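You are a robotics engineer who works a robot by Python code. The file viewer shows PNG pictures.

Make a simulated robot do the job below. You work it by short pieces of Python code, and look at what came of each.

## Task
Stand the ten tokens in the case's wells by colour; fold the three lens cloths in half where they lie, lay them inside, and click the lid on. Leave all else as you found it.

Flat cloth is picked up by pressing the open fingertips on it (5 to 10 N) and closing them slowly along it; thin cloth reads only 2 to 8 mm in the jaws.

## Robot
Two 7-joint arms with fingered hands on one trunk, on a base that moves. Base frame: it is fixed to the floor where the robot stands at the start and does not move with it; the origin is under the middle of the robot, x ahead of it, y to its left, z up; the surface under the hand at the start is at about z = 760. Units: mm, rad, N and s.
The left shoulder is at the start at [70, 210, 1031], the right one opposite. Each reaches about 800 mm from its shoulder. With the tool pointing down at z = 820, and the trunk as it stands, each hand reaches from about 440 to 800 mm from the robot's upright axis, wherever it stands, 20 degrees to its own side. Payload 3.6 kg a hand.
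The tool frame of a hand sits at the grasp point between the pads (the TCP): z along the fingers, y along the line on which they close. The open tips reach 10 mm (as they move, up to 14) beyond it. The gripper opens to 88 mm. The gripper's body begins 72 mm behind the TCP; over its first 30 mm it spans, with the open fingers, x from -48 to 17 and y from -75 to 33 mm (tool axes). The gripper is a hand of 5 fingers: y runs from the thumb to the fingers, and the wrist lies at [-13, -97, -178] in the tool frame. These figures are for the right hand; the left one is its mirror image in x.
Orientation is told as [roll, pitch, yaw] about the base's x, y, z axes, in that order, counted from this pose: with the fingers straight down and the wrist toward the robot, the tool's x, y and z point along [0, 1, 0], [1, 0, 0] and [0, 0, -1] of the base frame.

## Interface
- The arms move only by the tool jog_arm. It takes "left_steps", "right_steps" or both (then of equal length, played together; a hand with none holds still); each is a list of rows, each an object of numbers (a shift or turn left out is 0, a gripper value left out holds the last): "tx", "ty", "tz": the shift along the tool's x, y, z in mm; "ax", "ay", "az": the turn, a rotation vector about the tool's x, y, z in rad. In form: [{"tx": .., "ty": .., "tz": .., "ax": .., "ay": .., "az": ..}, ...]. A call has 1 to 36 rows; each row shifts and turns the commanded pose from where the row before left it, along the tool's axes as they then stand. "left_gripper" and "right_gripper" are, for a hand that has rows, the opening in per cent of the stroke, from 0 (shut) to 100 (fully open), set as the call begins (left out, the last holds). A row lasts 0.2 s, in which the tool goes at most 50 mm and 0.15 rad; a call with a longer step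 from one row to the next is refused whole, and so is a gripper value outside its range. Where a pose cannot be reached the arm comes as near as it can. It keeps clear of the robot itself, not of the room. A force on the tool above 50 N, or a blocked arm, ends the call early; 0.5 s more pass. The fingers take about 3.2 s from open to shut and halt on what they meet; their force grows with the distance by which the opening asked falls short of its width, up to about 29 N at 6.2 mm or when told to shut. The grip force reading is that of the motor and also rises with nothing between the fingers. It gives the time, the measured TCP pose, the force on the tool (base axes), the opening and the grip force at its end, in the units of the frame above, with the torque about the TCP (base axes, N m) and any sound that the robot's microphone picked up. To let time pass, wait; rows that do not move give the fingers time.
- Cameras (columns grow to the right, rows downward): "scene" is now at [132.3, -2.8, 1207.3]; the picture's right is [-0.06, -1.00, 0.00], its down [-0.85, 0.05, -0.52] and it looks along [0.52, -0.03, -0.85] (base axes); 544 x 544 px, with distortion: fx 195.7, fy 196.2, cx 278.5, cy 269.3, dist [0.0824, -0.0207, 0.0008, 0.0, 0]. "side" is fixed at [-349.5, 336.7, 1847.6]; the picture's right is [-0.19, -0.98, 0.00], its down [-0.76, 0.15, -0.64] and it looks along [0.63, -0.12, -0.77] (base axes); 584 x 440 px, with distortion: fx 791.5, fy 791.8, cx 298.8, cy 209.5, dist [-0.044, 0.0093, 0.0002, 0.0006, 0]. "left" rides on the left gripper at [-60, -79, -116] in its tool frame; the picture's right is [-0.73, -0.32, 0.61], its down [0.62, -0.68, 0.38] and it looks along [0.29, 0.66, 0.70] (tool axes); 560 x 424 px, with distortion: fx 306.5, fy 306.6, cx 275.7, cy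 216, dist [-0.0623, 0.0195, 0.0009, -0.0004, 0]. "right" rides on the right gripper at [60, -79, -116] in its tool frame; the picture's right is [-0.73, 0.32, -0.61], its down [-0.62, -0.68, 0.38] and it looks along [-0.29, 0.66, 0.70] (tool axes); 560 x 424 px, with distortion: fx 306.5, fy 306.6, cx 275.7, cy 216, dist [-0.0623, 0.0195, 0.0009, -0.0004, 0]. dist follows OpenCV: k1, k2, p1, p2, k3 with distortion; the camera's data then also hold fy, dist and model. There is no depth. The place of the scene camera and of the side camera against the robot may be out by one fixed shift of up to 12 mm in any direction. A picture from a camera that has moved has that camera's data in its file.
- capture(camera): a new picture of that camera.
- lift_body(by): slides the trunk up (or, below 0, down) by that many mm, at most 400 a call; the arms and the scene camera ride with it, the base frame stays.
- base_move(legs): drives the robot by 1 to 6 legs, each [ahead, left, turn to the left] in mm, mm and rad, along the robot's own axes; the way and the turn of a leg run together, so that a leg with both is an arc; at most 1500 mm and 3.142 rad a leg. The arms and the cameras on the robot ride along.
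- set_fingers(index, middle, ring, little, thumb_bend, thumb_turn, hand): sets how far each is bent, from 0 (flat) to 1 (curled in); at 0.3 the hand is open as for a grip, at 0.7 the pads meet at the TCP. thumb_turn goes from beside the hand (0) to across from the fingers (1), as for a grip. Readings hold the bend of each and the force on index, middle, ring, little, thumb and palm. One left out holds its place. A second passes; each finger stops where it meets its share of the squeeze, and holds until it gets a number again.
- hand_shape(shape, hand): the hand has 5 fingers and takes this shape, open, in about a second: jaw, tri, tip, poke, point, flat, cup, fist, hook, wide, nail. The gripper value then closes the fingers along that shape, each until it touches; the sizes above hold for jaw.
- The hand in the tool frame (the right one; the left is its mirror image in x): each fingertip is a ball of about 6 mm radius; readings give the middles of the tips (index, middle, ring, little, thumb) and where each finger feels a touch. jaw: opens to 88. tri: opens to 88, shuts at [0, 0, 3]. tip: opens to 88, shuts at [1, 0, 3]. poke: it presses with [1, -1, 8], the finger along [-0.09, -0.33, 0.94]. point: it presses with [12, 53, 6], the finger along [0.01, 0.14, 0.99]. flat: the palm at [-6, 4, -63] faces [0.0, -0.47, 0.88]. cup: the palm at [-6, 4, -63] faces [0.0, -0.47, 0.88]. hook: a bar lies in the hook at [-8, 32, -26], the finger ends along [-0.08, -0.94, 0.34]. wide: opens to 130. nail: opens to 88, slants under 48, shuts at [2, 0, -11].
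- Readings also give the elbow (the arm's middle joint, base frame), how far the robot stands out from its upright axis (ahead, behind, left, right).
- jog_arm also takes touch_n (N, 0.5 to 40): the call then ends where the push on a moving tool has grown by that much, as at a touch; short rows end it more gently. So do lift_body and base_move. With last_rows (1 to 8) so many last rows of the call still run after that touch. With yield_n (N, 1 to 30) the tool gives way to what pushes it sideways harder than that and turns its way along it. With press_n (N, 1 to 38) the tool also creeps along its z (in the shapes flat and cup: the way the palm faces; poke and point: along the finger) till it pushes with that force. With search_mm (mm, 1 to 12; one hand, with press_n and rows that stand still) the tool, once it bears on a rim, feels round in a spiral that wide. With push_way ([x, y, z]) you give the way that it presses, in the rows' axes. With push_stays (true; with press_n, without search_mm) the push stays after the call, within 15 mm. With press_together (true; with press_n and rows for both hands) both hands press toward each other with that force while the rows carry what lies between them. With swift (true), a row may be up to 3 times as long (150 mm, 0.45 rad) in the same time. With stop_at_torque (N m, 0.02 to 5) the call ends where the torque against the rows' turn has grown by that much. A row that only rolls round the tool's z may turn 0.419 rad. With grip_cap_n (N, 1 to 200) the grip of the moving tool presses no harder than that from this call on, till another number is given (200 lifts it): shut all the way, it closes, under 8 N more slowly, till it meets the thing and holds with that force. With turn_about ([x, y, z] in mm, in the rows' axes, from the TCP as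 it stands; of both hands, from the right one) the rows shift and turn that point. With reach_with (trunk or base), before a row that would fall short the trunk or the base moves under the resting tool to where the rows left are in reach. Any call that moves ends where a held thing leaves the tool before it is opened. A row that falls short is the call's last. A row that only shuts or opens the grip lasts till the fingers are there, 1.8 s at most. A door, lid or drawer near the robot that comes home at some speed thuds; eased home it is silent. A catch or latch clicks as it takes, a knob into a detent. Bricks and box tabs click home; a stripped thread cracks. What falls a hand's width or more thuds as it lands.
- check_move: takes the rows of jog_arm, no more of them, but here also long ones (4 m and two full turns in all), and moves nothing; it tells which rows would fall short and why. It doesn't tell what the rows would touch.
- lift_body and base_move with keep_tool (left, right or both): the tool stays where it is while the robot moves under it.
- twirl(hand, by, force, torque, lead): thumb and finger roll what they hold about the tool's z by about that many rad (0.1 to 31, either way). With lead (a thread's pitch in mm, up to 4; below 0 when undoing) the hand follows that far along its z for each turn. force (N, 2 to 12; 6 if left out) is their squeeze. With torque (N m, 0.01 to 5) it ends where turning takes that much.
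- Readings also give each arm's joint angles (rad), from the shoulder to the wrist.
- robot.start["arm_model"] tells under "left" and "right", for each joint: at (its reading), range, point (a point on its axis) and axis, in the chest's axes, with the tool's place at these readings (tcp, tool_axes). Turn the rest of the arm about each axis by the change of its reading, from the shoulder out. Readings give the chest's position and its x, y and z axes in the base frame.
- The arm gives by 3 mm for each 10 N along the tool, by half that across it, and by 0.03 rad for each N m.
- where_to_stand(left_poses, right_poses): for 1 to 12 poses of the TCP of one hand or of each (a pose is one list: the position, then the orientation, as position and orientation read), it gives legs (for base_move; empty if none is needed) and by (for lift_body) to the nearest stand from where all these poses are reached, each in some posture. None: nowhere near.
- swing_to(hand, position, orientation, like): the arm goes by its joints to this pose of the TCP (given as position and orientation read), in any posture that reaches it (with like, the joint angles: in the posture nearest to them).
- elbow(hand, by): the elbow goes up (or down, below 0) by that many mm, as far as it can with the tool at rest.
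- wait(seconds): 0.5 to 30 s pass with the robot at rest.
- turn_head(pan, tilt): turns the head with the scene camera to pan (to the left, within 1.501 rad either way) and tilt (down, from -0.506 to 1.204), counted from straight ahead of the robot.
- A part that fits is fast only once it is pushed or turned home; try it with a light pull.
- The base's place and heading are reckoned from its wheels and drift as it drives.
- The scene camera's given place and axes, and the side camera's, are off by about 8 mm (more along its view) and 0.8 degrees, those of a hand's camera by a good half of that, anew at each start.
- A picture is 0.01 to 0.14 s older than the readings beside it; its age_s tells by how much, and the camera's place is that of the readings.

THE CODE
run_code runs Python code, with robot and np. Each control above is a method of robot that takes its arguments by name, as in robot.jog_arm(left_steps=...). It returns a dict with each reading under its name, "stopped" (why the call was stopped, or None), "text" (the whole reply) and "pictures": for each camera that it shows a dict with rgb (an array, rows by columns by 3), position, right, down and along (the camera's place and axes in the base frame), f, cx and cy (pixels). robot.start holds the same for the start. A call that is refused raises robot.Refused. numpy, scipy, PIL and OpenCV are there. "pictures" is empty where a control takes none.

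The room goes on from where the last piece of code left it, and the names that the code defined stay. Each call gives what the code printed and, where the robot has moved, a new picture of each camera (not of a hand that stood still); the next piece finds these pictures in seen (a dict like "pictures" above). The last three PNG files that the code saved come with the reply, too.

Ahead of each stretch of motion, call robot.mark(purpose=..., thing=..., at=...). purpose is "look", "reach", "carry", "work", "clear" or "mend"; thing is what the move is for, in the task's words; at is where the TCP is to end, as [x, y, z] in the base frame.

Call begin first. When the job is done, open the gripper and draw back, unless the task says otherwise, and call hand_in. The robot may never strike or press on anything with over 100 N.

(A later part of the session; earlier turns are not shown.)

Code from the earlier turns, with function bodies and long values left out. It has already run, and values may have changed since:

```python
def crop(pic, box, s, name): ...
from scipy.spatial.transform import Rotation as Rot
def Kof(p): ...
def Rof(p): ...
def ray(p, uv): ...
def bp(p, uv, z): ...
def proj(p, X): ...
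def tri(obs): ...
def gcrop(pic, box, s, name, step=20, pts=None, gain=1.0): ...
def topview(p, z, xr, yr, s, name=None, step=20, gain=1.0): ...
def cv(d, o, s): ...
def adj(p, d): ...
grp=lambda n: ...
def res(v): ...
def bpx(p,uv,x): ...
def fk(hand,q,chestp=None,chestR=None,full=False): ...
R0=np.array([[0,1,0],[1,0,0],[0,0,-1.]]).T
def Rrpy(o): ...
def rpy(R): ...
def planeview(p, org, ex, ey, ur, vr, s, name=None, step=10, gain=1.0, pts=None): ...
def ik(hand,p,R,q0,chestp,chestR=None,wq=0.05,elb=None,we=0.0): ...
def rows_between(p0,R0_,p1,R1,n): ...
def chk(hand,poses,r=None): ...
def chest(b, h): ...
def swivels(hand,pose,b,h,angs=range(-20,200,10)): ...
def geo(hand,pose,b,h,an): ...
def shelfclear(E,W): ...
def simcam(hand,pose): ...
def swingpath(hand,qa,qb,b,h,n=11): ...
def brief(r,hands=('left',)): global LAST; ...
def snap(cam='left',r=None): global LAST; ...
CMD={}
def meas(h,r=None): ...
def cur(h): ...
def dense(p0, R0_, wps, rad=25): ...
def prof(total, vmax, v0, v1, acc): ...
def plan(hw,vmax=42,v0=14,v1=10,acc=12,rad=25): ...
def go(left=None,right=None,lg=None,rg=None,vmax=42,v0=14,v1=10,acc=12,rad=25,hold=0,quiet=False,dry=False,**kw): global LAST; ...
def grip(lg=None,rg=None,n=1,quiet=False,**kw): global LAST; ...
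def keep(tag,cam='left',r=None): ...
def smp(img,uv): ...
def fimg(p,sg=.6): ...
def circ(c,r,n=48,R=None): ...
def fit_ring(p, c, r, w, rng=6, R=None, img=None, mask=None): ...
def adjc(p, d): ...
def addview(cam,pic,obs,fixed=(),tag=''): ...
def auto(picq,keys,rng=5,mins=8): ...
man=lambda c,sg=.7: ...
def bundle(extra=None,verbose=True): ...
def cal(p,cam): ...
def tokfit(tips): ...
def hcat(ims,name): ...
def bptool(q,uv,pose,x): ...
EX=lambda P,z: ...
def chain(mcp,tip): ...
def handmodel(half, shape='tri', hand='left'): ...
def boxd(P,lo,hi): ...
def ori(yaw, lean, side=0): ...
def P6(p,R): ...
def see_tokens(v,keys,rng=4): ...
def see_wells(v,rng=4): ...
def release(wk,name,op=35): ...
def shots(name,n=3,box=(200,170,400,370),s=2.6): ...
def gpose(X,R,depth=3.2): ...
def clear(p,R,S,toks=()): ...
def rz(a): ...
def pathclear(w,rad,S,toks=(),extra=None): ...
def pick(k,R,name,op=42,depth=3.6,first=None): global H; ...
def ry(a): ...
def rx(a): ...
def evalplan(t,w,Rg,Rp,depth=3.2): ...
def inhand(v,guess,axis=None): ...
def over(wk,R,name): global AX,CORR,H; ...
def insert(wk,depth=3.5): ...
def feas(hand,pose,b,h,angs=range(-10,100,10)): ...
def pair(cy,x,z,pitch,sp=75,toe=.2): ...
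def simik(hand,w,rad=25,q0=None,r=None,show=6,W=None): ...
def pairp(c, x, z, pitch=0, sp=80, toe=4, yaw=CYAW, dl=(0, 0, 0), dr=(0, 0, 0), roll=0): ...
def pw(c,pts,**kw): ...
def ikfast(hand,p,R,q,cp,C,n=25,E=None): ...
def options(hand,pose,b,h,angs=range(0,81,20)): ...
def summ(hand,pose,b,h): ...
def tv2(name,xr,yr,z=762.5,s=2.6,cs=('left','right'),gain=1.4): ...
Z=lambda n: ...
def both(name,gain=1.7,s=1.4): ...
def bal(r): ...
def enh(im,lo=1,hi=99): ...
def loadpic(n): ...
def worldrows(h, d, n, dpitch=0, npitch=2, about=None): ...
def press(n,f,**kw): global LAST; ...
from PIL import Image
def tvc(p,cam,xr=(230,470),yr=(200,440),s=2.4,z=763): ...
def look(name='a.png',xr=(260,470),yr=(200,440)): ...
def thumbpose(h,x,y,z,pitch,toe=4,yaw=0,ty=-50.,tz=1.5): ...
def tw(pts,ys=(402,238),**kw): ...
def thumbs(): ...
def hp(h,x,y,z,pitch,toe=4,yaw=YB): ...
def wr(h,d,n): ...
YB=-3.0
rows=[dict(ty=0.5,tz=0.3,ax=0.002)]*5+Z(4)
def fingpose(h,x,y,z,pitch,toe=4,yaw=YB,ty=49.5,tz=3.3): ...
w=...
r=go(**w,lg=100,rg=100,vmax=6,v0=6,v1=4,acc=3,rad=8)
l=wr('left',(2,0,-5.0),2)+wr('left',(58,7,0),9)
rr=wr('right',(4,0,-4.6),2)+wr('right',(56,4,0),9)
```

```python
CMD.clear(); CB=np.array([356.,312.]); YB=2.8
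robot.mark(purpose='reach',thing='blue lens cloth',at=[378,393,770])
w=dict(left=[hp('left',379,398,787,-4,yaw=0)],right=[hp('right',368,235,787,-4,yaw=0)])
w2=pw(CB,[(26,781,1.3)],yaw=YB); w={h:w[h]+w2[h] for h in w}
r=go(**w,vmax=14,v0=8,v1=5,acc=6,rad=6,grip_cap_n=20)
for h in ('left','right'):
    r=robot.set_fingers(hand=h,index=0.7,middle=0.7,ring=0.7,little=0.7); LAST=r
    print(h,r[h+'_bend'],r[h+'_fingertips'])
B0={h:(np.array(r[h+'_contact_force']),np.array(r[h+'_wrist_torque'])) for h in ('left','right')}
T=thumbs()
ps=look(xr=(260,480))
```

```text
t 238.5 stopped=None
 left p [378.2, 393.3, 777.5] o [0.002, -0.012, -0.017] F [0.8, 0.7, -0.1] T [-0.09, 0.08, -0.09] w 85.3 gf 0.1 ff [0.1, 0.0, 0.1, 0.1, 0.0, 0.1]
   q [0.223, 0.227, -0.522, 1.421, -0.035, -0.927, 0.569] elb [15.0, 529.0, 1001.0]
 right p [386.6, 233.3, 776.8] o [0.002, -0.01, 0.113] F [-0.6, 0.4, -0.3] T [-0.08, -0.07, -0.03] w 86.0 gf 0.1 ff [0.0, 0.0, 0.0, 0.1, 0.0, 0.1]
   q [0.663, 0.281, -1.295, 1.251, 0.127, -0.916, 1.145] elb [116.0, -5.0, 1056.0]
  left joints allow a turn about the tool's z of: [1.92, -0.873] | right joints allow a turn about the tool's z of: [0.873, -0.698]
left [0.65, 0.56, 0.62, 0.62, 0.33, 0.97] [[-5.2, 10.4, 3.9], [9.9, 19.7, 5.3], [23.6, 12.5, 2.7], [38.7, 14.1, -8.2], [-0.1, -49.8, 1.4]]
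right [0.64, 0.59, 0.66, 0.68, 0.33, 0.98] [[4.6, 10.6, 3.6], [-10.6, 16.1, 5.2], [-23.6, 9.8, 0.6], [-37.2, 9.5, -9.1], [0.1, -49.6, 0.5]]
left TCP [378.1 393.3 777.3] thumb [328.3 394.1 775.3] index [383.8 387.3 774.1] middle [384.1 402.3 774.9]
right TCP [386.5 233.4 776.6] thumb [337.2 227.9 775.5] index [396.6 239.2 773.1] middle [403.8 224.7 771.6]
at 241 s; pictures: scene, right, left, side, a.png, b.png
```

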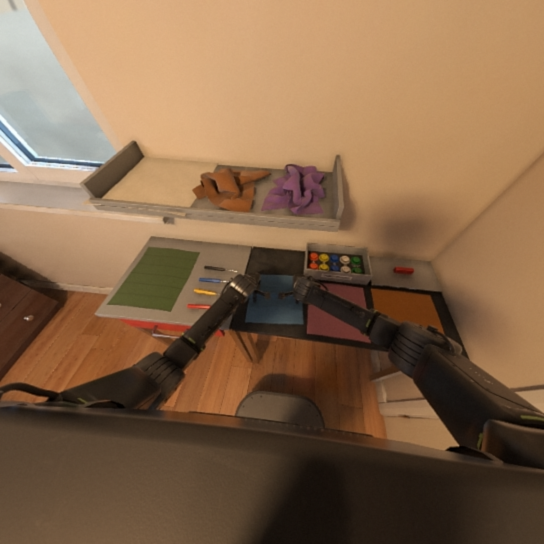

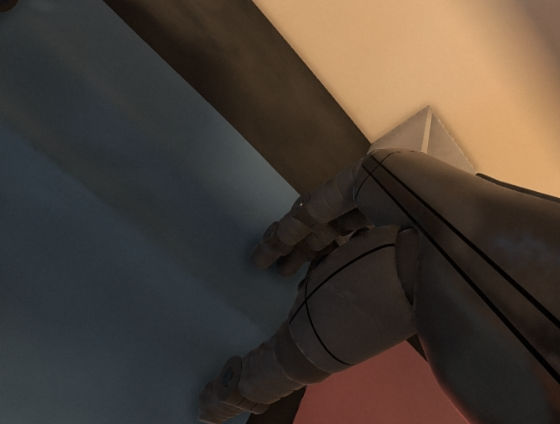

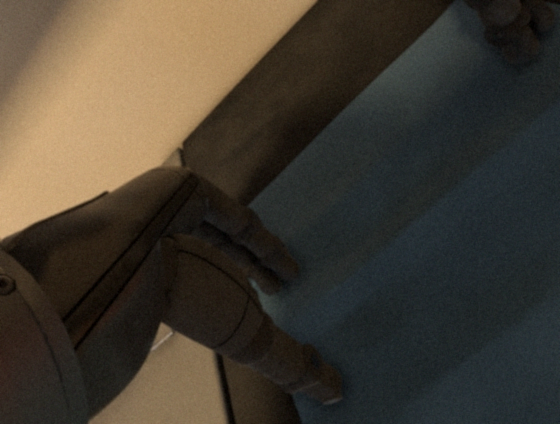

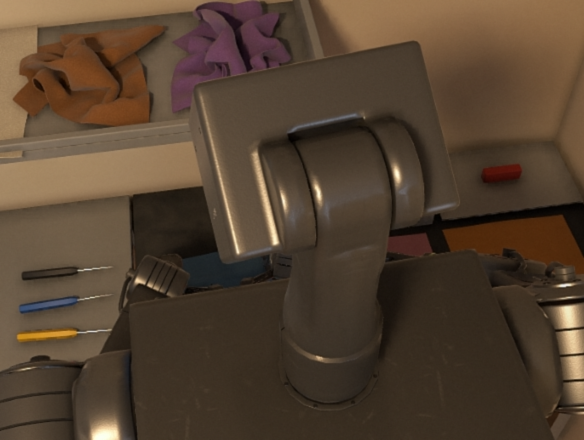

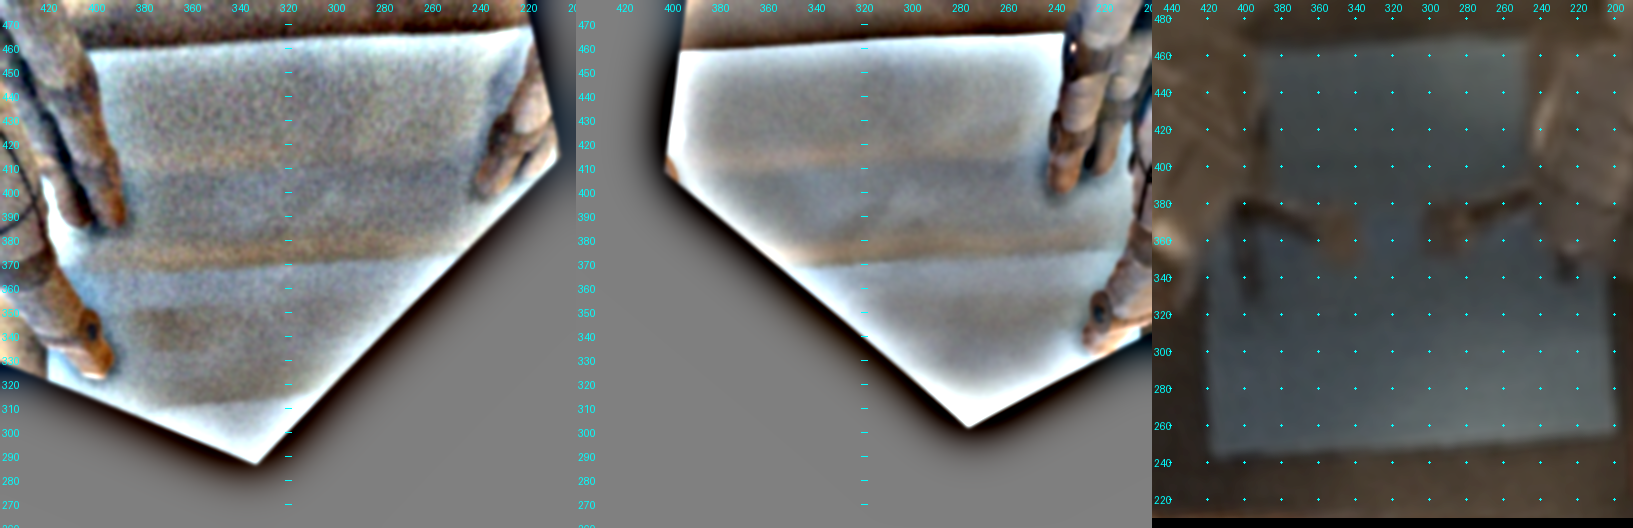

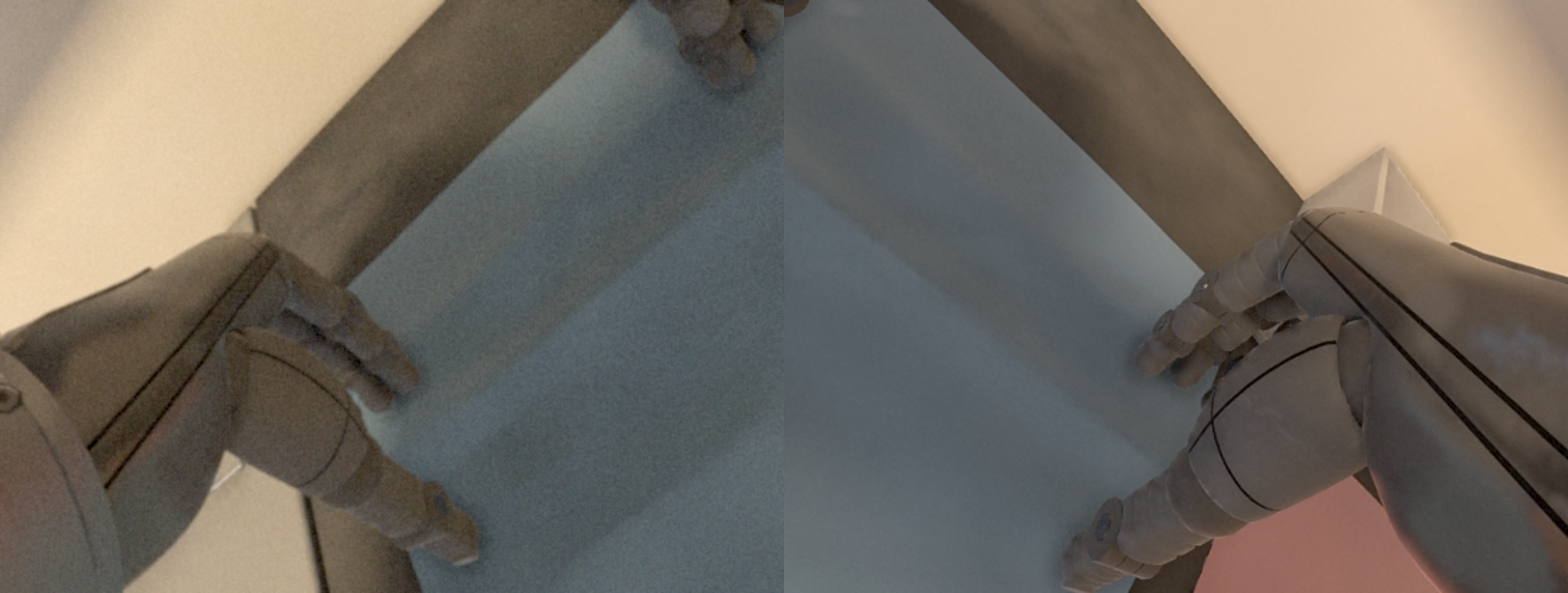

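```python
CMD.clear()
o=press(3,7,l=[dict(tz=2.6,ax=-0.003)]*3+Z(3),r=[dict(tz=2.4,ax=-0.004)]*3+Z(3))
T=thumbs()
robot.mark(purpose='work',thing='blue lens cloth',at=[378,393,770])
for h in ('left','right'):
    r=robot.set_fingers(hand=h,thumb_bend=0.5); LAST=r
    print(h,r[h+'_bend'],r['stopped'])
o=bal(LAST)
T=thumbs()
ps=look(xr=(260,480))
```

```text
left z 769.7 pitch -0.026 F [1.4 1.4 8.6] T [ 0.   -0.08  0.02] w 40.7 gf 0.2 tips [  5.1   3.1   4.7   4.2   5.6   1.6 -49.8   1.4] [0.0, 0.0, 0.0, 0.1, 0.1, 0.0]
right z 769.4 pitch -0.023 F [ 1.3 -1.   7.2] T [ 0.09 -0.04  0.04] w 41.0 gf 0.1 tips [  4.1   2.4   5.2   3.2   7.    0.1 -51.3   0.8] [0.0, 0.0, 0.0, 0.0, 0.1, 0.0]
left TCP [379.7 393.2 769.7] thumb [330. 394. 767.] index [384.8 388.6 766.7] middle [384.7 402.9 765.7]
right TCP [387.3 233.7 769.4] thumb [336.3 228.  767.4] index [390.8 239.5 767.1] middle [393.5 225.9 766.3]
left [0.7, 0.7, 0.7, 0.7, 0.55, 0.98] None
right [0.7, 0.7, 0.7, 0.7, 0.55, 0.98] None
left z 770.1 pitch -0.021 F [-0.6  1.9  8.7] T [0.02 0.12 0.02] w 25.2 gf 0.0 tips [  5.9   3.7   5.4   2.2   5.6   1.6 -34.4   2.5] [0.1, 0.0, 0.1, 0.0, 0.1, 0.0]
right z 769.9 pitch -0.016 F [-0.5 -2.7  7.9] T [0.09 0.17 0.07] w 25.9 gf 0.1 tips [  5.7   2.5   5.8   3.    7.    0.1 -34.8   2.3] [0.1, 0.0, 0.0, 0.1, 0.0, 0.0]
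left TCP [378.7 393.2 770.1] thumb [344.3 390.4 766.9] index [384.6 388.1 766.5] middle [384.3 402.1 768. ]
right TCP [386.3 233.7 769.9] thumb [351.4 232.6 767.1] index [391.4 239.3 767.5] middle [393.2 224.9 767. ]
at 244 s; pictures: scene, right, left, side, a.png, b.png
```

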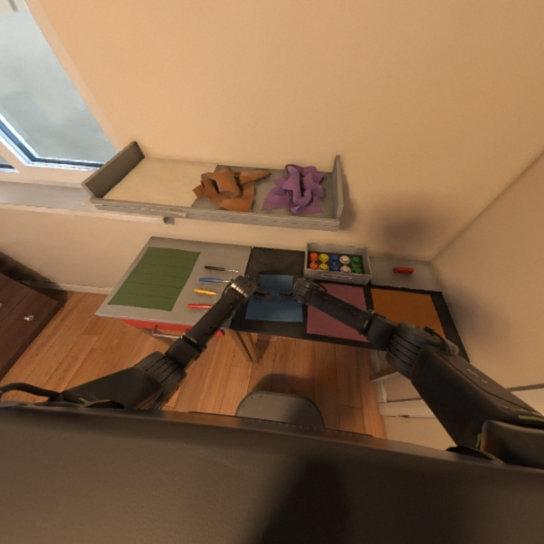

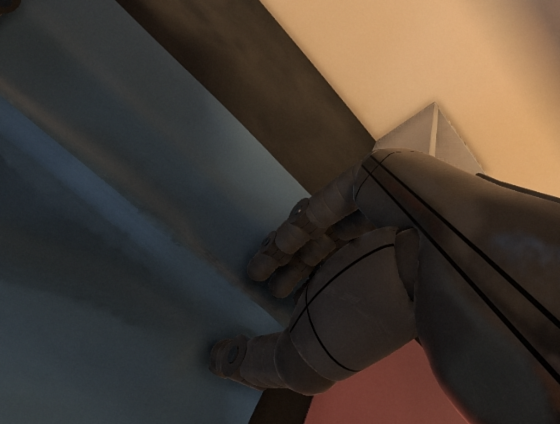

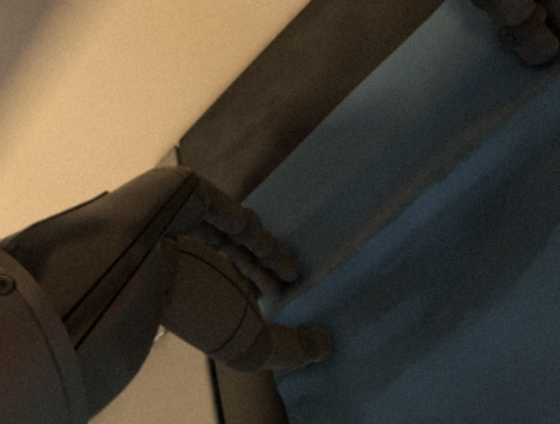

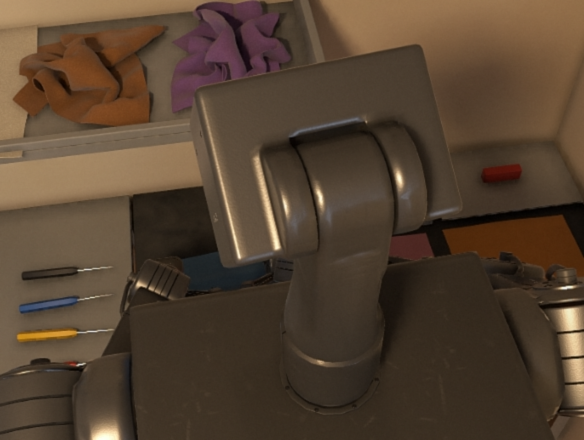

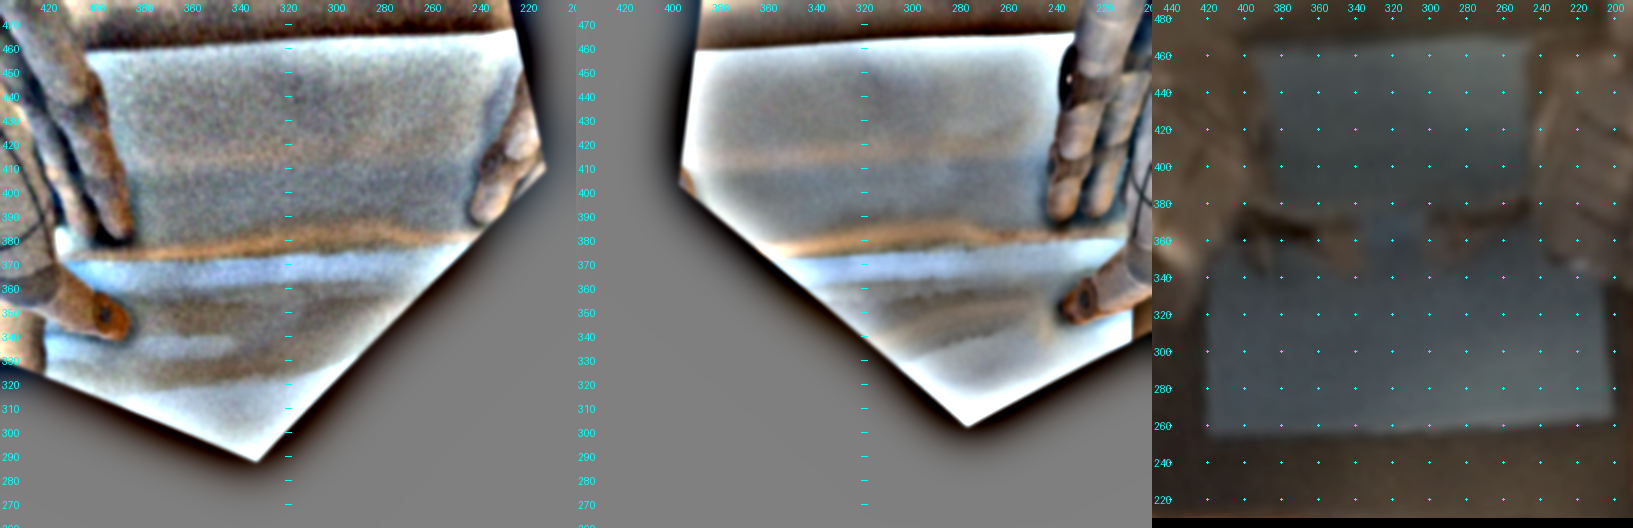

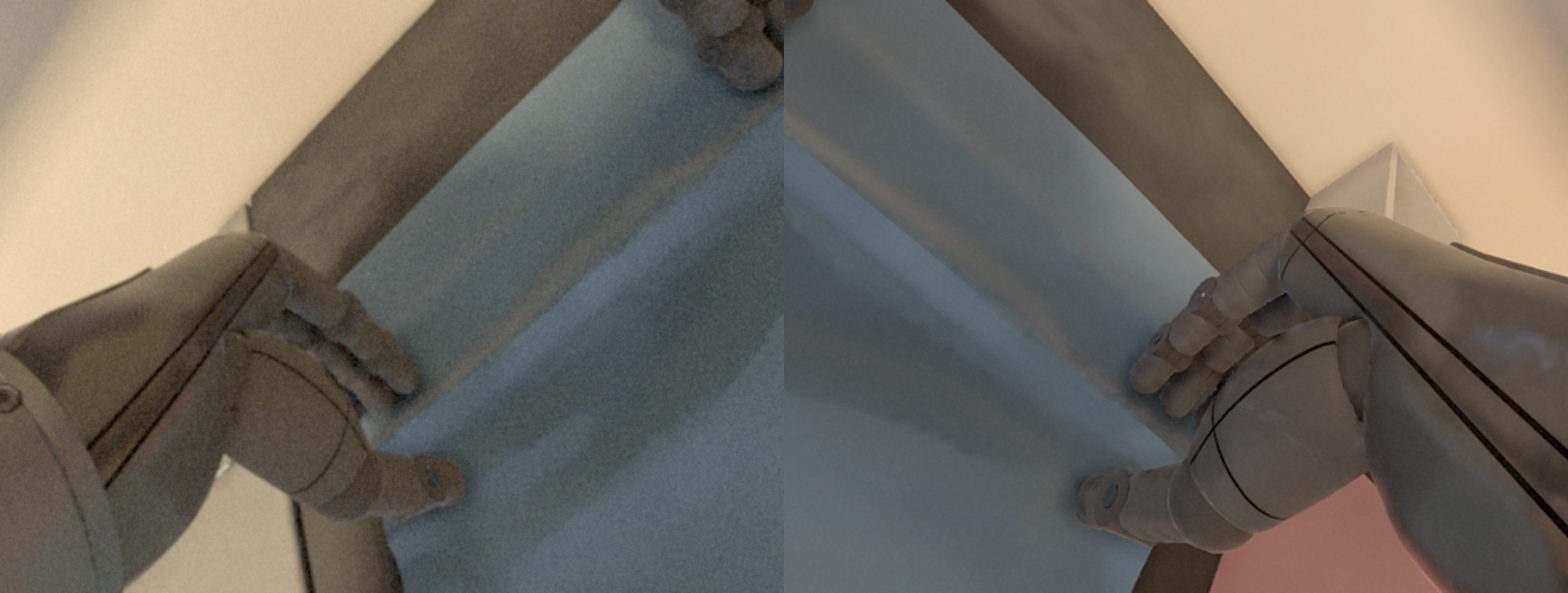

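```python
def tiprows(h,dp,n=2,about=None,tz=0.):
    about=np.array(LAST[h+'_fingertips'][4]) if about is None else np.array(about); a=dp/n
    t=about-Rot.from_rotvec([a,0,0]).apply(about)
    return [dict(ax=a,tx=float(t[0]),ty=float(t[1]),tz=float(t[2]+tz/n))]*n
o=press(3,9,l=tiprows('left',-0.035)+Z(1),r=tiprows('right',-0.035)+Z(1))
for h in ('left','right'):
    r=robot.set_fingers(hand=h,thumb_bend=0.61); LAST=r
    print(h,r[h+'_bend'],r['stopped'])
o=bal(LAST)
T=thumbs()
ps=look(xr=(260,480))
```

```text
left z 770.8 pitch -0.047 F [-2.1  0.8  9.8] T [-0.04  0.33 -0.04] w 24.5 gf 0.0 tips [  5.9   3.7   5.4   2.2   5.6   1.6 -33.8   1.9] [0.0, 0.0, 0.0, 0.0, 0.1, 0.0]
right z 770.9 pitch -0.049 F [-1.7 -0.9 10.2] T [0.03 0.46 0.03] w 25.2 gf 0.1 tips [  5.7   2.5   5.8   3.    7.    0.1 -33.9   1.6] [0.0, 0.0, 0.0, 0.0, 0.0, 0.0]
left [0.7, 0.7, 0.7, 0.7, 0.54, 0.98] None
right [0.7, 0.7, 0.7, 0.7, 0.53, 0.98] None
left z 772.1 pitch -0.044 F [-6.8  0.5 11.2] T [ 0.02  0.38 -0.03] w 21.2 gf 0.0 tips [  5.9   3.7   5.4   2.2   5.6   1.6 -30.2   4.8] [0.1, 0.0, 0.0, 0.1, 0.0, 0.0]
right z 772.0 pitch -0.045 F [-6.1 -2.3 11.9] T [0.09 0.53 0.08] w 22.0 gf 0.0 tips [  5.7   2.5   5.8   3.    7.    0.1 -31.9   3.3] [0.0, 0.1, 0.0, 0.0, 0.0, 0.0]
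left TCP [375.1 392.8 772.1] thumb [345.1 391.2 766. ] index [381.1 387.7 768.6] middle [380.8 401.7 770.2]
right TCP [382.9 233.5 772. ] thumb [351.3 230.9 767.3] index [388.1 239.2 769.8] middle [389.9 224.8 769.2]
at 247 s; pictures: scene, right, left, side, a.png, b.png
```

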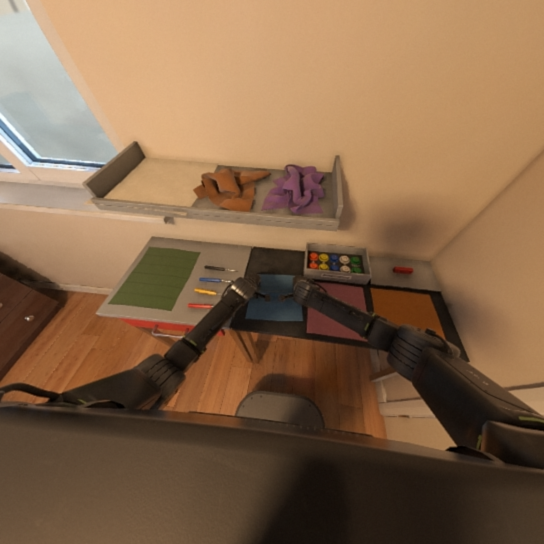

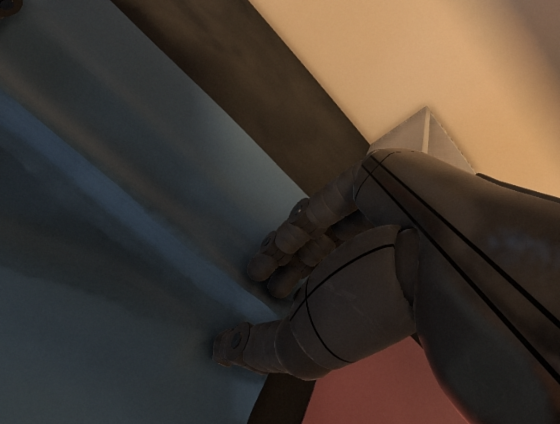

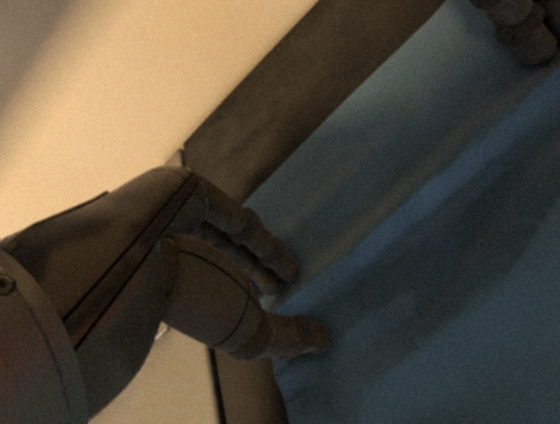

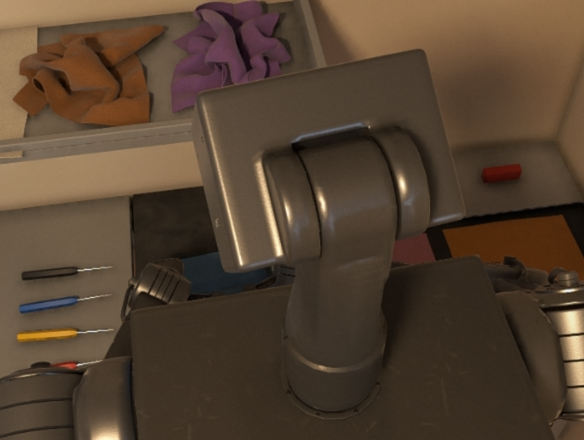

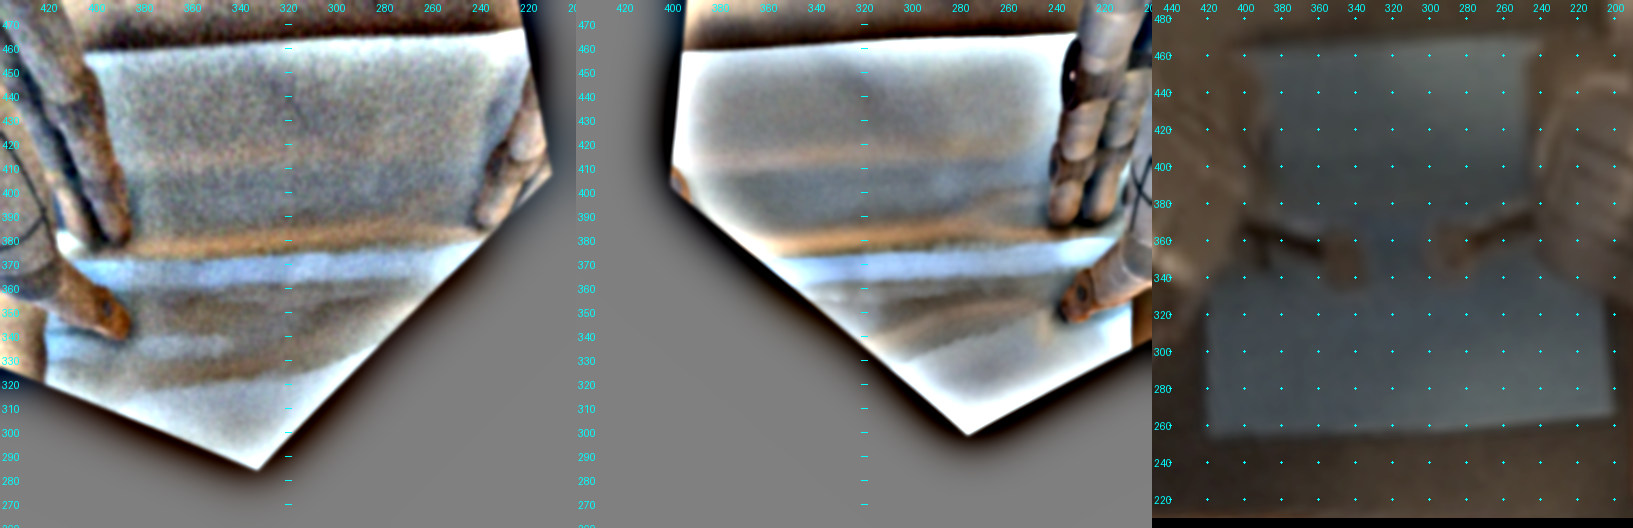

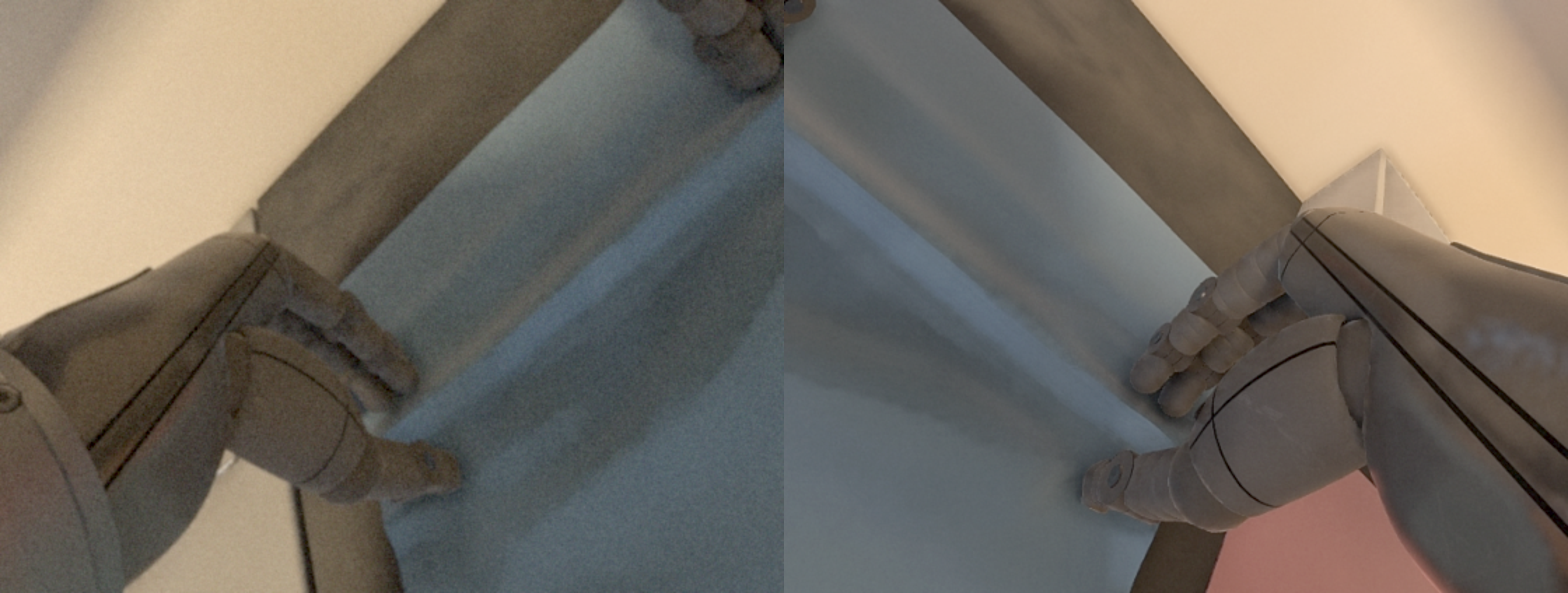

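```python
o=press(3,6,l=[dict(ty=0.8,tz=-0.4)]*3+Z(2),r=[dict(ty=0.8,tz=-0.4)]*3+Z(2))
T=thumbs()
ps=look(xr=(260,480))
```

```text
left z 771.8 pitch -0.045 F [-2.   0.1  2.8] T [0.02 0.01 0.02] w 10.8 gf 0.1 tips [  5.9   3.7   5.4   2.2   5.6   1.6 -20.9   3.6] [0.0, 0.0, 0.0, 0.1, 0.1, 0.0]
right z 771.7 pitch -0.047 F [-0.5 -0.4  1.2] T [0.05 0.05 0.02] w 10.1 gf 0.0 tips [  5.7   2.5   5.8   3.    7.    0.1 -18.9   2.2] [0.1, 0.0, 0.0, 0.0, 0.0, 0.0]
stopped in row 5 (left hand): the held thing left the tool; the commanded pose is now the measured one
left TCP [380.4 392.7 771.8] thumb [359.6 389.2 767.2] index [386.4 387.6 768.3] middle [386.1 401.6 769.9]
right TCP [388.9 234.  771.7] thumb [369.8 235.9 768.6] index [394.1 239.7 769.5] middle [395.9 225.3 768.9]
at 249 s; pictures: scene, right, left, side, a.png, b.png
```

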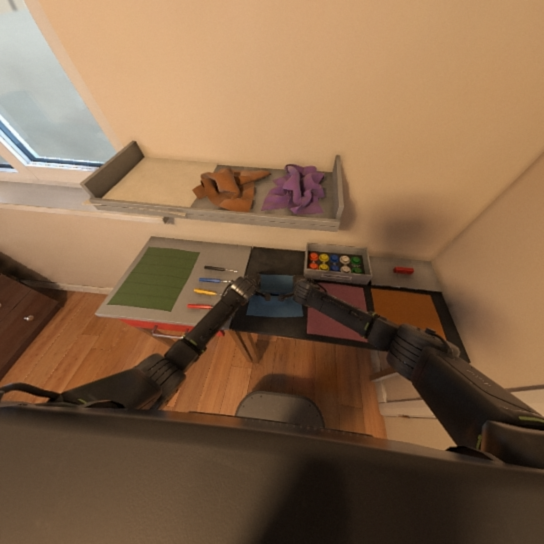

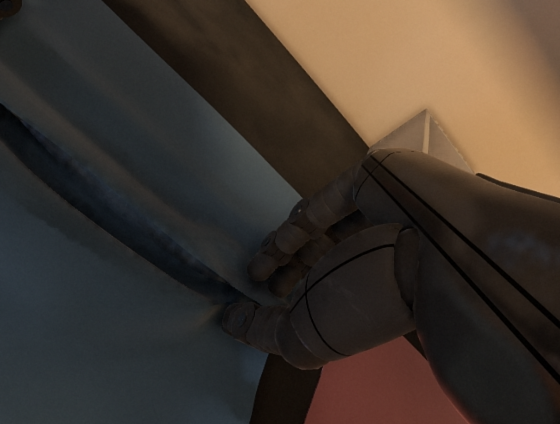

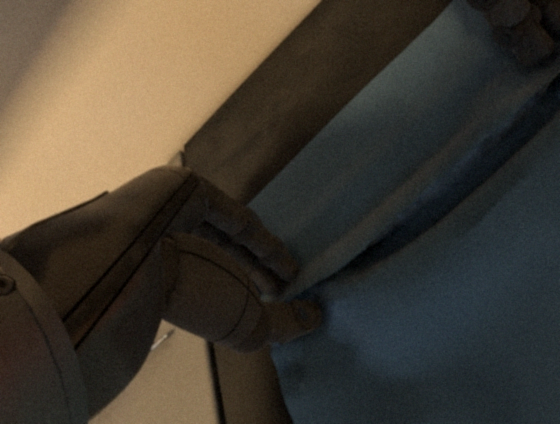

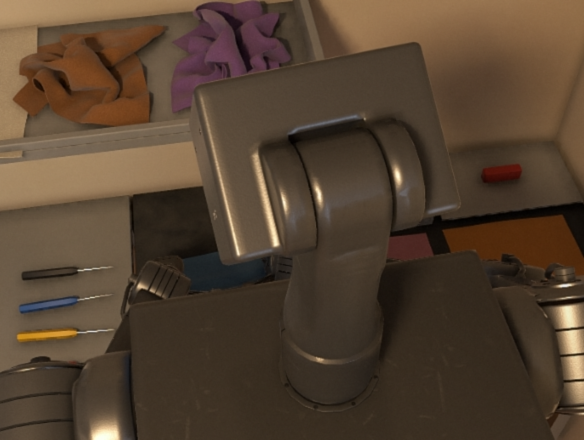

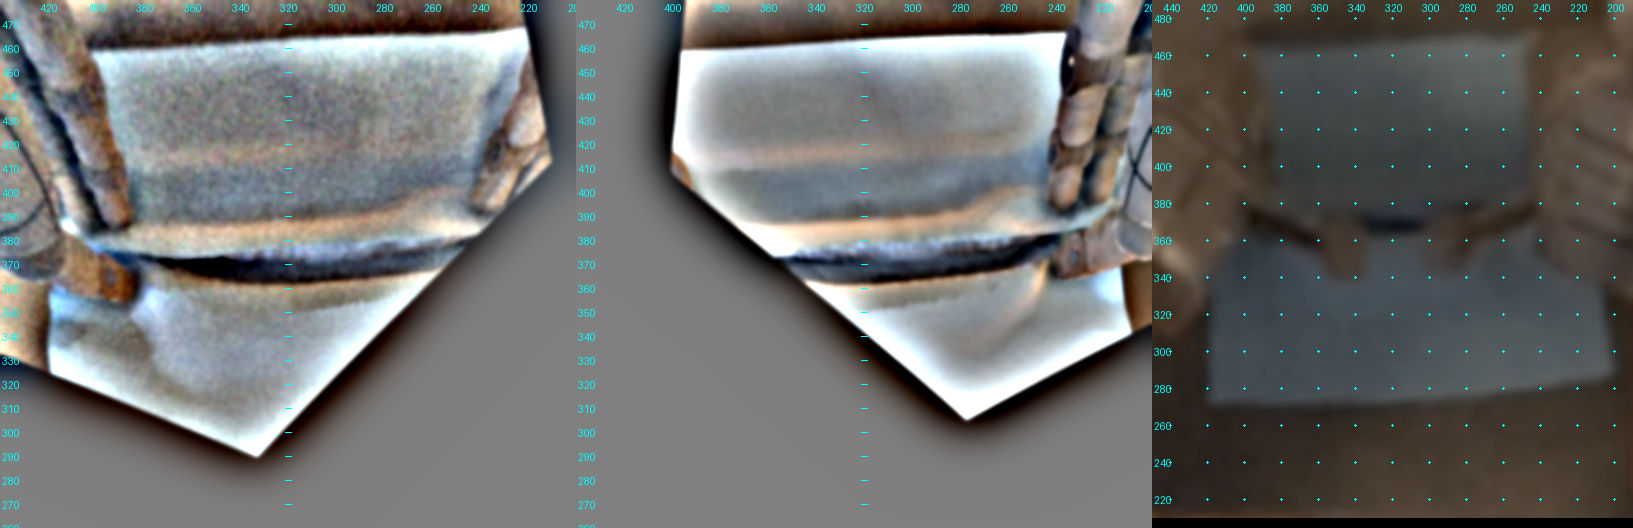

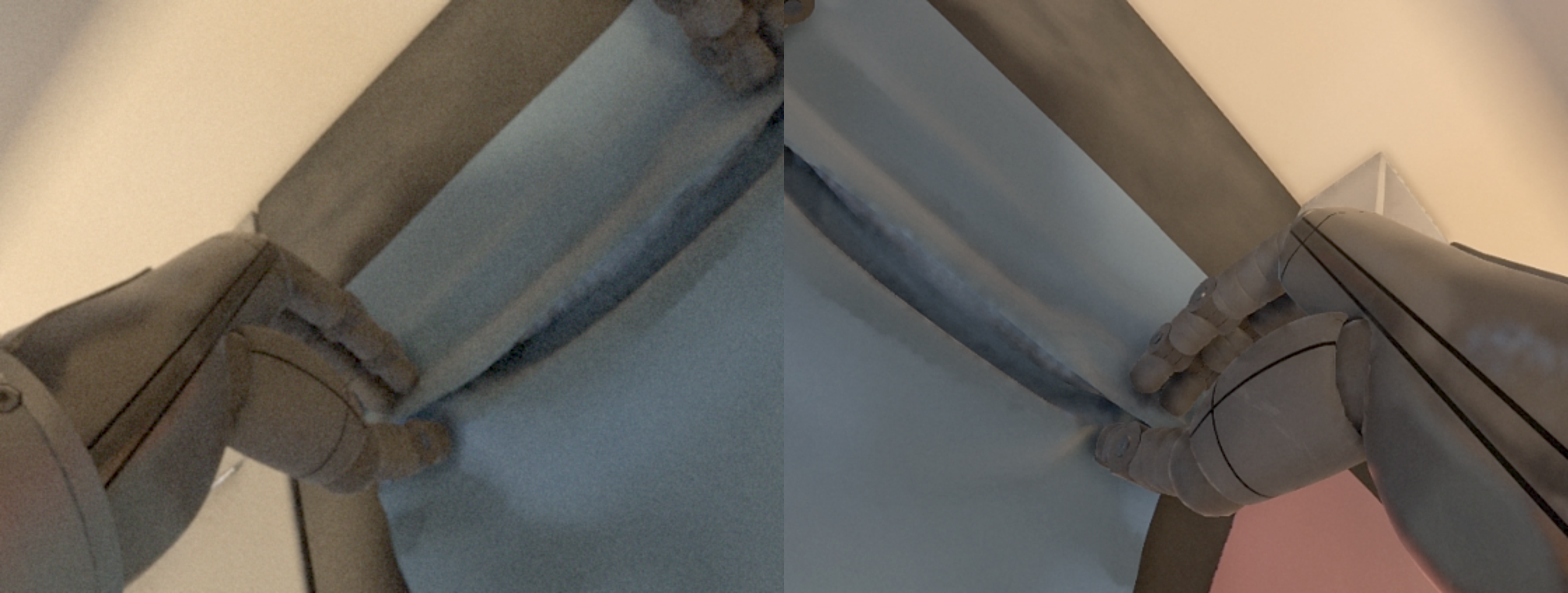

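```python
def zoom(name='a.png',gain=2.0,box=(200,210,400,380)):
    ims=[]
    for c in ('left','right'):
        A=np.mean([robot.capture(camera=c)['pictures'][c]['rgb'].astype(float) for i in range(4)],0)
        b=box if c=='left' else (560-box[2],box[1],560-box[0],box[3])
        a=A[b[1]:b[3],b[0]:b[2]]; lo,hi=np.percentile(a,[0.5,99.5]); a=np.clip((a-lo)/(hi-lo),0,1)**(1/1.2)*255
        ims.append(Image.fromarray(a.astype(np.uint8)).resize((int(a.shape[1]*4.2),int(a.shape[0]*4.2)),Image.BICUBIC))
    hcat(ims,name)
zoom()
```

```text
at 249 s; pictures: a.png
```

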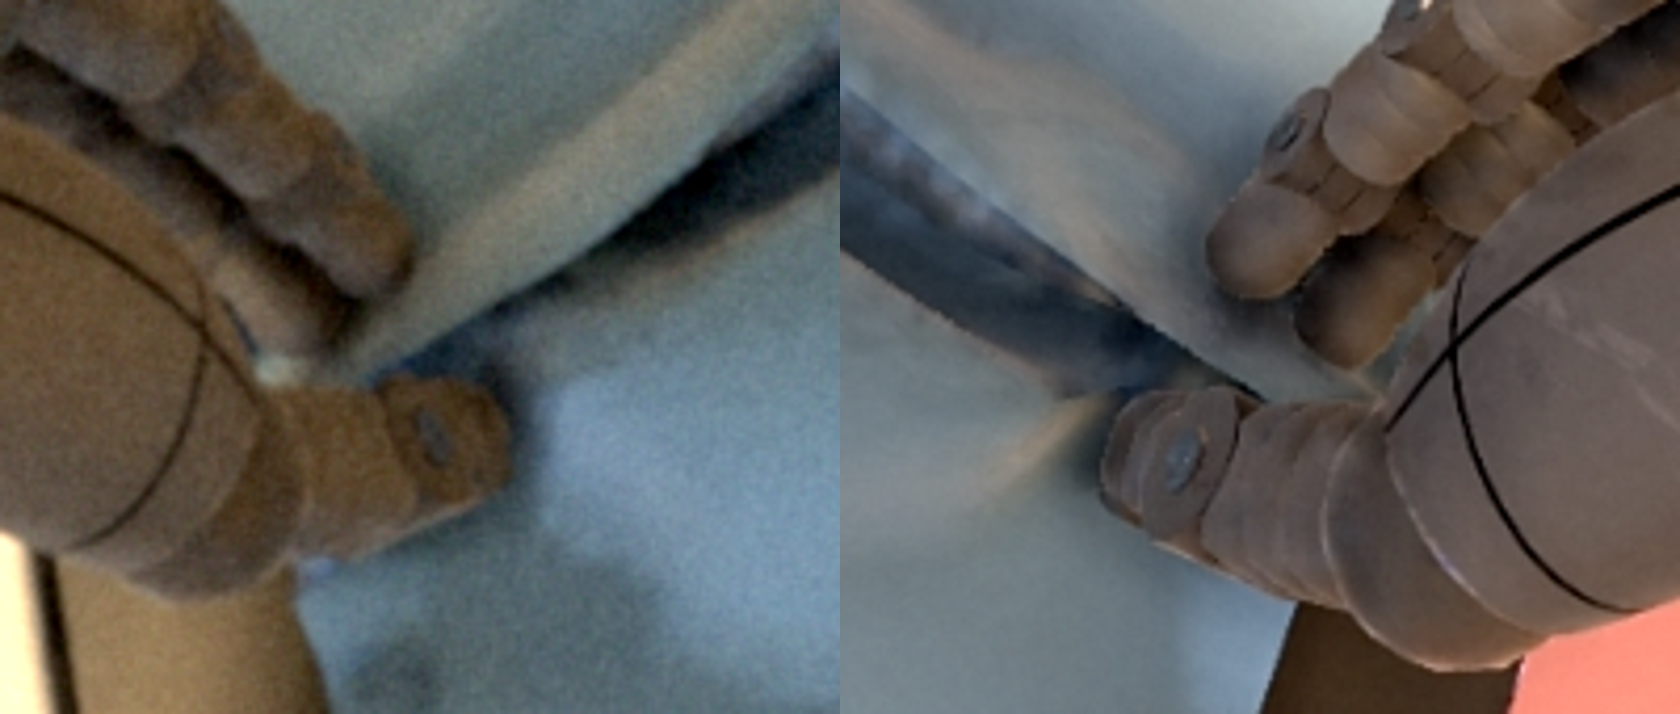

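```python
o=press(3,10,l=tiprows('left',0.012,tz=2.5)+Z(2),r=tiprows('right',0.0001,tz=2.8)+Z(2))
T=thumbs()
o=press(3,10,l=[dict(tz=0.3)]*3+Z(2),r=[dict(tz=0.3)]*3+Z(2),left_gripper=0.,right_gripper=0.,grip_cap_n=13)
T=thumbs()
ps=look(name='c.png',xr=(260,480)); zoom()
```

```text
left z 771.1 pitch -0.037 F [-2.6 -2.7 11.2] T [-0.03  0.3   0.07] w 8.6 gf 0.6 tips [  5.9   3.7   5.4   2.2   5.6   1.6 -16.9   3. ] [0.0, 0.1, 0.0, 0.1, 1.5, 0.0]
right z 771.1 pitch -0.047 F [-1.1 -0.9 10.4] T [0.09 0.3  0.04] w 9.0 gf 0.0 tips [  5.7   2.5   5.8   3.    7.    0.1 -18.2   3. ] [0.0, 0.1, 0.0, 0.0, 0.0, 0.1]
left TCP [379.4 390.7 771.1] thumb [362.6 389.3 767.5] index [385.3 385.6 767.6] middle [385.1 399.6 769.1]
right TCP [387.7 234.3 771.1] thumb [369.3 236.3 767.3] index [392.9 240.  768.9] middle [394.7 225.6 768.3]
left z 770.6 pitch -0.04 F [-2.6 -1.1  9.6] T [-0.01  0.13  0.  ] w 0.0 gf 13.0 tips [  1.2   2.6  -2.3   2.6  -2.1  -0.5 -11.1   3.5] [0.1, 0.1, 0.0, 0.0, 0.6, 0.0]
right z 771.1 pitch -0.049 F [-3.9  0.8  9.8] T [0.13 0.33 0.05] w 0.0 gf 12.7 tips [ -3.    1.4  -3.2   2.2  -1.5   0.6 -13.1   3.3] [0.0, 0.0, 0.0, 0.0, 0.2, 0.1]
left TCP [379.  391.5 770.6] thumb [368.  391.2 766.7] index [380.3 389.9 768. ] middle [377.  400.7 767.9]
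right TCP [386.4 235.8 771.1] thumb [373.4 236.1 767.2] index [383.1 238.5 769.6] middle [384.3 226.9 768.7]
at 253 s; pictures: scene, right, left, side, c.png, b.png, a.png
```

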